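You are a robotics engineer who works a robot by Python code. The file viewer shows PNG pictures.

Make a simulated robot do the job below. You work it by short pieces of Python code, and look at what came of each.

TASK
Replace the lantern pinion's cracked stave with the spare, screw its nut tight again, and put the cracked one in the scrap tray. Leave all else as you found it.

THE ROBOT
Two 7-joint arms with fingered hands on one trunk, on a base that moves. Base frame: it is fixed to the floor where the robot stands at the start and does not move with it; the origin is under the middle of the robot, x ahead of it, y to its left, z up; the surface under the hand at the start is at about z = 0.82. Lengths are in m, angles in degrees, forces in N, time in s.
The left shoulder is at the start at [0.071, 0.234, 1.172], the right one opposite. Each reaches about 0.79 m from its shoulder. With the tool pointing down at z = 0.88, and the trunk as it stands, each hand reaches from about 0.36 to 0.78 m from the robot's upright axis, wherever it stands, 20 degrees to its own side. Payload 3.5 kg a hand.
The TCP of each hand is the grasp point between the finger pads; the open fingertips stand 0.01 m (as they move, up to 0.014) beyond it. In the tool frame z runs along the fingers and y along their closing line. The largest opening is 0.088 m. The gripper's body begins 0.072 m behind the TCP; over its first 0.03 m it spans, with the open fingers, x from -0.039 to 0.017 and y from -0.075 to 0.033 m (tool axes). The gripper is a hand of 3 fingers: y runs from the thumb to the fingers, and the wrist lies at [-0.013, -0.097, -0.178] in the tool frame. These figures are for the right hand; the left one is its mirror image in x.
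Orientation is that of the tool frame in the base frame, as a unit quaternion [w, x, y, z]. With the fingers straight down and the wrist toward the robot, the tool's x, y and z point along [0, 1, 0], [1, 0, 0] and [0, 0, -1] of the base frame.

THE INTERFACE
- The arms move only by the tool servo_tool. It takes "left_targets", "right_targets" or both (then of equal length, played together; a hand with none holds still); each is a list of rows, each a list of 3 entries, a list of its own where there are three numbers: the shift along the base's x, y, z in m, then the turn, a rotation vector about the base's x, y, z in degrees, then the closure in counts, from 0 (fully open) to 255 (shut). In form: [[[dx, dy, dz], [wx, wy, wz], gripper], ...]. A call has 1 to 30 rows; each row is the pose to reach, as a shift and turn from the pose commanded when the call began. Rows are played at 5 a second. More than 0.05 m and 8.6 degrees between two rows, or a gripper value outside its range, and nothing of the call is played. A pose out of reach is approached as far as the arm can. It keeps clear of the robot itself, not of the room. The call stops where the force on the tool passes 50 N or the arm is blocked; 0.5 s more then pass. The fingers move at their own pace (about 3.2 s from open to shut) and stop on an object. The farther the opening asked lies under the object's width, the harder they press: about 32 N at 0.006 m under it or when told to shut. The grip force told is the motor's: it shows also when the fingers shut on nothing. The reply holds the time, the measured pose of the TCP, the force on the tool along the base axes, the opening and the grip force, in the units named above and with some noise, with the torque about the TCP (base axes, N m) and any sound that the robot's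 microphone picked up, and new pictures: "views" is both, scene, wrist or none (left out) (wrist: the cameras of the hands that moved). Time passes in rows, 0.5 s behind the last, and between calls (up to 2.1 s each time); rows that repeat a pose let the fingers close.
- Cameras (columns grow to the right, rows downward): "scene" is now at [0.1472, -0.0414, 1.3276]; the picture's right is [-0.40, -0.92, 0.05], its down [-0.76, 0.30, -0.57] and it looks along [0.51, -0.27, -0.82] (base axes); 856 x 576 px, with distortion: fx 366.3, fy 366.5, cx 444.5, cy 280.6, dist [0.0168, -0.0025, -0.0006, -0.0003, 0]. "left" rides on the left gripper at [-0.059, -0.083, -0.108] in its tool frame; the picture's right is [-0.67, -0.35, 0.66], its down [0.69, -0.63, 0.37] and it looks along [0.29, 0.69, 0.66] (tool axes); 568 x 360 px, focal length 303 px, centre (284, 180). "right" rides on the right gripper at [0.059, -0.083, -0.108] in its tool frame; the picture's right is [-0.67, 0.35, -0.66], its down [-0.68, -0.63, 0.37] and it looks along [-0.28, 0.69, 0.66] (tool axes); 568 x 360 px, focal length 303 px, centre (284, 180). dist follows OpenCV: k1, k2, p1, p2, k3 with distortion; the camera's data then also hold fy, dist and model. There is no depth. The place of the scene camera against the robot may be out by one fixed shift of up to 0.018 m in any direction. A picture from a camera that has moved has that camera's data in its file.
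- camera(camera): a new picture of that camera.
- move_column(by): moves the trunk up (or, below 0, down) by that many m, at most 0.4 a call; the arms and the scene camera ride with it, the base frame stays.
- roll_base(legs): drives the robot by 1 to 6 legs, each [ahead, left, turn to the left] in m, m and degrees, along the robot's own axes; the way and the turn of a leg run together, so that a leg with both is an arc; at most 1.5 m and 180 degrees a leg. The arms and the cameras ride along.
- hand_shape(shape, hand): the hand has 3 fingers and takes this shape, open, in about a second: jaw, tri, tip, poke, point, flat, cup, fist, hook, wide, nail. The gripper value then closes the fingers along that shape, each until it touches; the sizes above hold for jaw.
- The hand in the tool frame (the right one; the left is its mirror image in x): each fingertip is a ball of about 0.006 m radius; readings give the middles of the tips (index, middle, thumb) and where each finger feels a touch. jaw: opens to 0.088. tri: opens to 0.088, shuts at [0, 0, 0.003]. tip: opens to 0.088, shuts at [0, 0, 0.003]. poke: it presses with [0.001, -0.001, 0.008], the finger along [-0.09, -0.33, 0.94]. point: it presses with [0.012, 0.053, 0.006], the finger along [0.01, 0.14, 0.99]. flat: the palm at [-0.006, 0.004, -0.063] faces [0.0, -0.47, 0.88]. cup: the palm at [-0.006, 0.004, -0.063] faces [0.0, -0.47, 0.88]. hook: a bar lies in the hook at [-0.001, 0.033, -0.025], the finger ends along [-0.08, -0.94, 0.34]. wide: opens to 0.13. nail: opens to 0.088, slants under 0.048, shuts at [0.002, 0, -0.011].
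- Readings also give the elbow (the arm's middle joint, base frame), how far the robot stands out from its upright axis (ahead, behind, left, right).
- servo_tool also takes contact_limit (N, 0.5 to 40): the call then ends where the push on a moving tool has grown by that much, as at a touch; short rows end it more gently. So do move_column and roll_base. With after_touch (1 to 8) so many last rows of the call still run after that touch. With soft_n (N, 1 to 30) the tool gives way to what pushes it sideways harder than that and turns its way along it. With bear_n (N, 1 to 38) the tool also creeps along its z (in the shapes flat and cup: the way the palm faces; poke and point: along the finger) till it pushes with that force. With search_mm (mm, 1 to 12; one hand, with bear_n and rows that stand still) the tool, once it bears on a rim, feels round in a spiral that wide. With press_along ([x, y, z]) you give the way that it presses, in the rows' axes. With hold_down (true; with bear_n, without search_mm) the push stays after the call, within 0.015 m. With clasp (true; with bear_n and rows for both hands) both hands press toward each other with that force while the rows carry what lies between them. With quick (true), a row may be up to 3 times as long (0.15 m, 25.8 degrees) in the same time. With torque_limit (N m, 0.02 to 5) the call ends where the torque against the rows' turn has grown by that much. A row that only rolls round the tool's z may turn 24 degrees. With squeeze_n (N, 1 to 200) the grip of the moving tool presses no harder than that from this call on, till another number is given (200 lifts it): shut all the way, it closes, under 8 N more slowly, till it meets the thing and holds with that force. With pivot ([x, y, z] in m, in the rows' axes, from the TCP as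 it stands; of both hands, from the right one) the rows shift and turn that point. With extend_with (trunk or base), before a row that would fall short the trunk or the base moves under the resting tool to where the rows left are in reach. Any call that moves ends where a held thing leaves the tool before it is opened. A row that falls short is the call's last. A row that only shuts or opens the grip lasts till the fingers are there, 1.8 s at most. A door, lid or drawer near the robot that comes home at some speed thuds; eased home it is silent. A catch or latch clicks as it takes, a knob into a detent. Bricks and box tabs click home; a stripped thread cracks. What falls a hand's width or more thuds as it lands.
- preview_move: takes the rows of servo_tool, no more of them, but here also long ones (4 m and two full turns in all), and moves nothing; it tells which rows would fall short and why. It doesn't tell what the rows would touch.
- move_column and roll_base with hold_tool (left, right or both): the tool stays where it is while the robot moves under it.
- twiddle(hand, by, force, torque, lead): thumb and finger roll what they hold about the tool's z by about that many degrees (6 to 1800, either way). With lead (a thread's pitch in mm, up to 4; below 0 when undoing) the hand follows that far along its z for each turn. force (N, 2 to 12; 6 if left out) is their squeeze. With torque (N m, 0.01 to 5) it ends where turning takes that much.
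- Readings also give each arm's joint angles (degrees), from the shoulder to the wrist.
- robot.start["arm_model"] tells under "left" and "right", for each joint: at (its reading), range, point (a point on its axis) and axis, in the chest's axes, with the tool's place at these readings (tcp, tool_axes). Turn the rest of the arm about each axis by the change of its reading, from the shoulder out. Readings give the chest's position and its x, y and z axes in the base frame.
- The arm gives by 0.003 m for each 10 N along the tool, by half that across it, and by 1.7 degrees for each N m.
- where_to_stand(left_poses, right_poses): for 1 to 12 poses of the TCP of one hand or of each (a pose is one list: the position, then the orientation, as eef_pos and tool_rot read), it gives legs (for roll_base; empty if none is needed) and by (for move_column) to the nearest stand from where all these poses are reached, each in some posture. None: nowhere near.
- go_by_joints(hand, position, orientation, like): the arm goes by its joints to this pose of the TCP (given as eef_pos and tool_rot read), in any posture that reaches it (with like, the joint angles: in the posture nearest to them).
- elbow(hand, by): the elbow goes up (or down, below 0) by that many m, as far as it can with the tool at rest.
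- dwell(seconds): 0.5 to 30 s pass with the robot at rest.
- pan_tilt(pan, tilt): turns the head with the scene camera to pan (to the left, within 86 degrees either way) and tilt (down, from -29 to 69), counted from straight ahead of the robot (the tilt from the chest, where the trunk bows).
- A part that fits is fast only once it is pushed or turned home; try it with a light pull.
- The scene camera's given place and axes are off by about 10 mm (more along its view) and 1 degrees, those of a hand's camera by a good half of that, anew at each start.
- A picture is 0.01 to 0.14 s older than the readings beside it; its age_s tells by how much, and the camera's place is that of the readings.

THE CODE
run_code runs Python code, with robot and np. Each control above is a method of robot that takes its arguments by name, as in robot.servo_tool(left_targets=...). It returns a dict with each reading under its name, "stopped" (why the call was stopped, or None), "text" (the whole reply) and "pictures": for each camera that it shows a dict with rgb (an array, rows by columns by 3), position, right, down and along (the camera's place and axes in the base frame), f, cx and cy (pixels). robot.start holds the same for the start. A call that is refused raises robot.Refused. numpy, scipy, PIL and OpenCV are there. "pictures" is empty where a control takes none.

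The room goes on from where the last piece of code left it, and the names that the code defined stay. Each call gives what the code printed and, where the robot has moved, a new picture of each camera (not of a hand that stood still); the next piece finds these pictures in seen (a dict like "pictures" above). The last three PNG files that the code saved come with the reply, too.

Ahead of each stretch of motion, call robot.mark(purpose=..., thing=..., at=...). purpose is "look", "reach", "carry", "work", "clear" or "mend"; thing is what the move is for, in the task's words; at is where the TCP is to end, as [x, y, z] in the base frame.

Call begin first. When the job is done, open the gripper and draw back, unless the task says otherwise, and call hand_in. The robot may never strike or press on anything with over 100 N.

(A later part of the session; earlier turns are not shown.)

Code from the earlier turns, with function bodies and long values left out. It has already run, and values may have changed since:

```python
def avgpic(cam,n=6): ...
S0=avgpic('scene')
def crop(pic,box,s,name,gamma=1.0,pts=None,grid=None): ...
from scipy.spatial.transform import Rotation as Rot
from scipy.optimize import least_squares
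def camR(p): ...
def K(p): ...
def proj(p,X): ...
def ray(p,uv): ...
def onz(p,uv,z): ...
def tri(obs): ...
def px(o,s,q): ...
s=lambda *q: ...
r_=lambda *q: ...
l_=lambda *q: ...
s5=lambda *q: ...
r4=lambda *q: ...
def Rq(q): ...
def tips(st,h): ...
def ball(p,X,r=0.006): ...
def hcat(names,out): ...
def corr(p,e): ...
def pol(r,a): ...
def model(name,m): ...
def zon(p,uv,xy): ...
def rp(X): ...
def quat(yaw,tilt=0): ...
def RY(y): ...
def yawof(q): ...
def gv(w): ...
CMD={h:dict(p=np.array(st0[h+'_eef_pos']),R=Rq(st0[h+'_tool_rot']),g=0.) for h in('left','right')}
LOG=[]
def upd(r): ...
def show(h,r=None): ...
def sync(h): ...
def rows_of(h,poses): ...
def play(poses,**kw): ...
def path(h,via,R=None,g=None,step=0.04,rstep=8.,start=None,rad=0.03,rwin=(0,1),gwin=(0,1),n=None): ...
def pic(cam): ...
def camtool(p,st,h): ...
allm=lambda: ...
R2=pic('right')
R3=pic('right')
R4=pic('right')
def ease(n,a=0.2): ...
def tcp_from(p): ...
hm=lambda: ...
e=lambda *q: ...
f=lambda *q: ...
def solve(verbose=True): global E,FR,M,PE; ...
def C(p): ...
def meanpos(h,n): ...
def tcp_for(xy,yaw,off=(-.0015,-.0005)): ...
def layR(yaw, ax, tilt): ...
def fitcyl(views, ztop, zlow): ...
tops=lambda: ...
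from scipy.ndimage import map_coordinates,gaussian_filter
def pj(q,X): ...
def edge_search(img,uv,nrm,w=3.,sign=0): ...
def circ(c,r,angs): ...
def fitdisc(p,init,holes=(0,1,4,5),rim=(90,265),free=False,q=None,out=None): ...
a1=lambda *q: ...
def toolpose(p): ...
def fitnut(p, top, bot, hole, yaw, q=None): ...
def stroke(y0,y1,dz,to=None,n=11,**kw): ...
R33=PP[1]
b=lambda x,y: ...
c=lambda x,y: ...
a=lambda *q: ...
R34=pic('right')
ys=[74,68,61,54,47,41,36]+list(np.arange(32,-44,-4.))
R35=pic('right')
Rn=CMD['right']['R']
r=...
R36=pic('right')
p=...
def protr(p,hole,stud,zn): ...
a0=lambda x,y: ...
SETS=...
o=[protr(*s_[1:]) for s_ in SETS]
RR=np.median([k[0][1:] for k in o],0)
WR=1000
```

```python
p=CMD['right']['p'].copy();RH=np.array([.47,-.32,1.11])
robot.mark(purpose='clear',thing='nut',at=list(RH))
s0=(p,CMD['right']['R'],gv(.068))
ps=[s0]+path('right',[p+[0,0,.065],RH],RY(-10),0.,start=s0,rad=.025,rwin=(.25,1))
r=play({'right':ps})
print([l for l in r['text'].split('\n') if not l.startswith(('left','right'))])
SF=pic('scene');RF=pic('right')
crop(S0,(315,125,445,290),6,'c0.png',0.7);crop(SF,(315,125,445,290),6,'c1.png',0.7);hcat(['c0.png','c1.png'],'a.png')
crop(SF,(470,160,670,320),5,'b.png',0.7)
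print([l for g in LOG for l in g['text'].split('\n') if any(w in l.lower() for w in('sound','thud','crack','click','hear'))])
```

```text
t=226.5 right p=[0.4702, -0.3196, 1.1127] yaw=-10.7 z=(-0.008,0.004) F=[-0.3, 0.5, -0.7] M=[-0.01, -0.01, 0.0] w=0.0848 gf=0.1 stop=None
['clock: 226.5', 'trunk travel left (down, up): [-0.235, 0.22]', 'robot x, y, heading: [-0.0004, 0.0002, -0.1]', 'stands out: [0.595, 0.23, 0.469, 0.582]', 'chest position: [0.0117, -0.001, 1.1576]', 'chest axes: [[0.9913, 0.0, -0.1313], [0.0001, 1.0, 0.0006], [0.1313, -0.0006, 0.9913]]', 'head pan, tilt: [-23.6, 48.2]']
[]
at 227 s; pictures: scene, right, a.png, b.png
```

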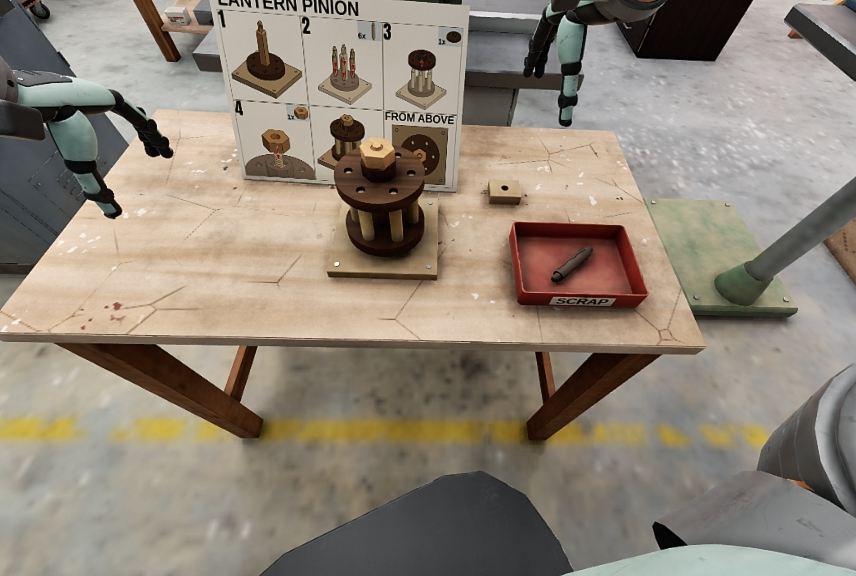

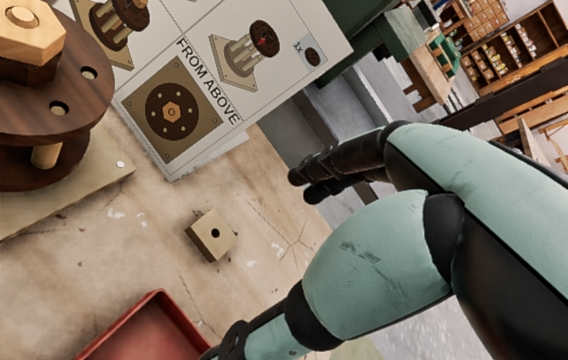

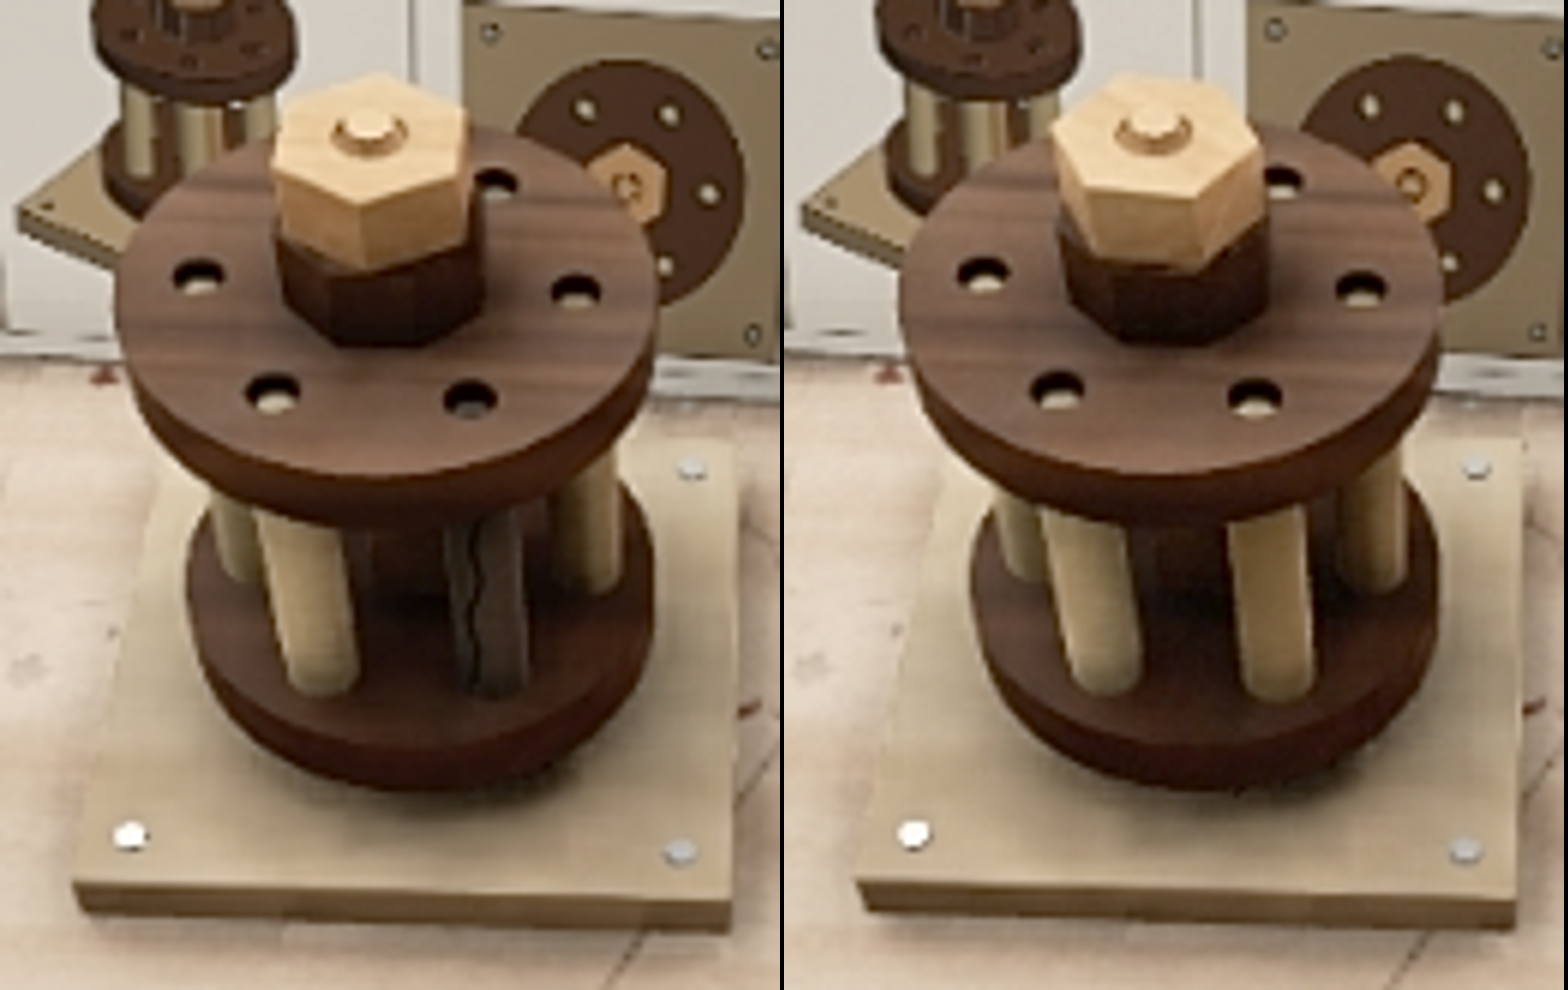

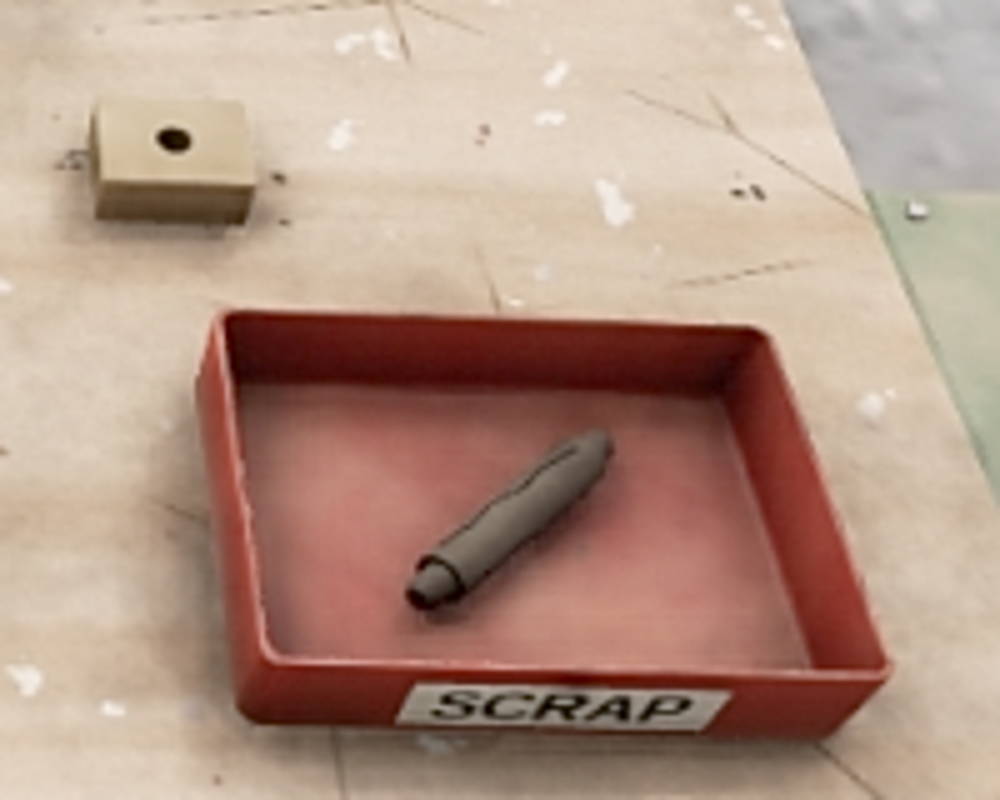

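Request:
hand_in()

```text
Handed in.
```

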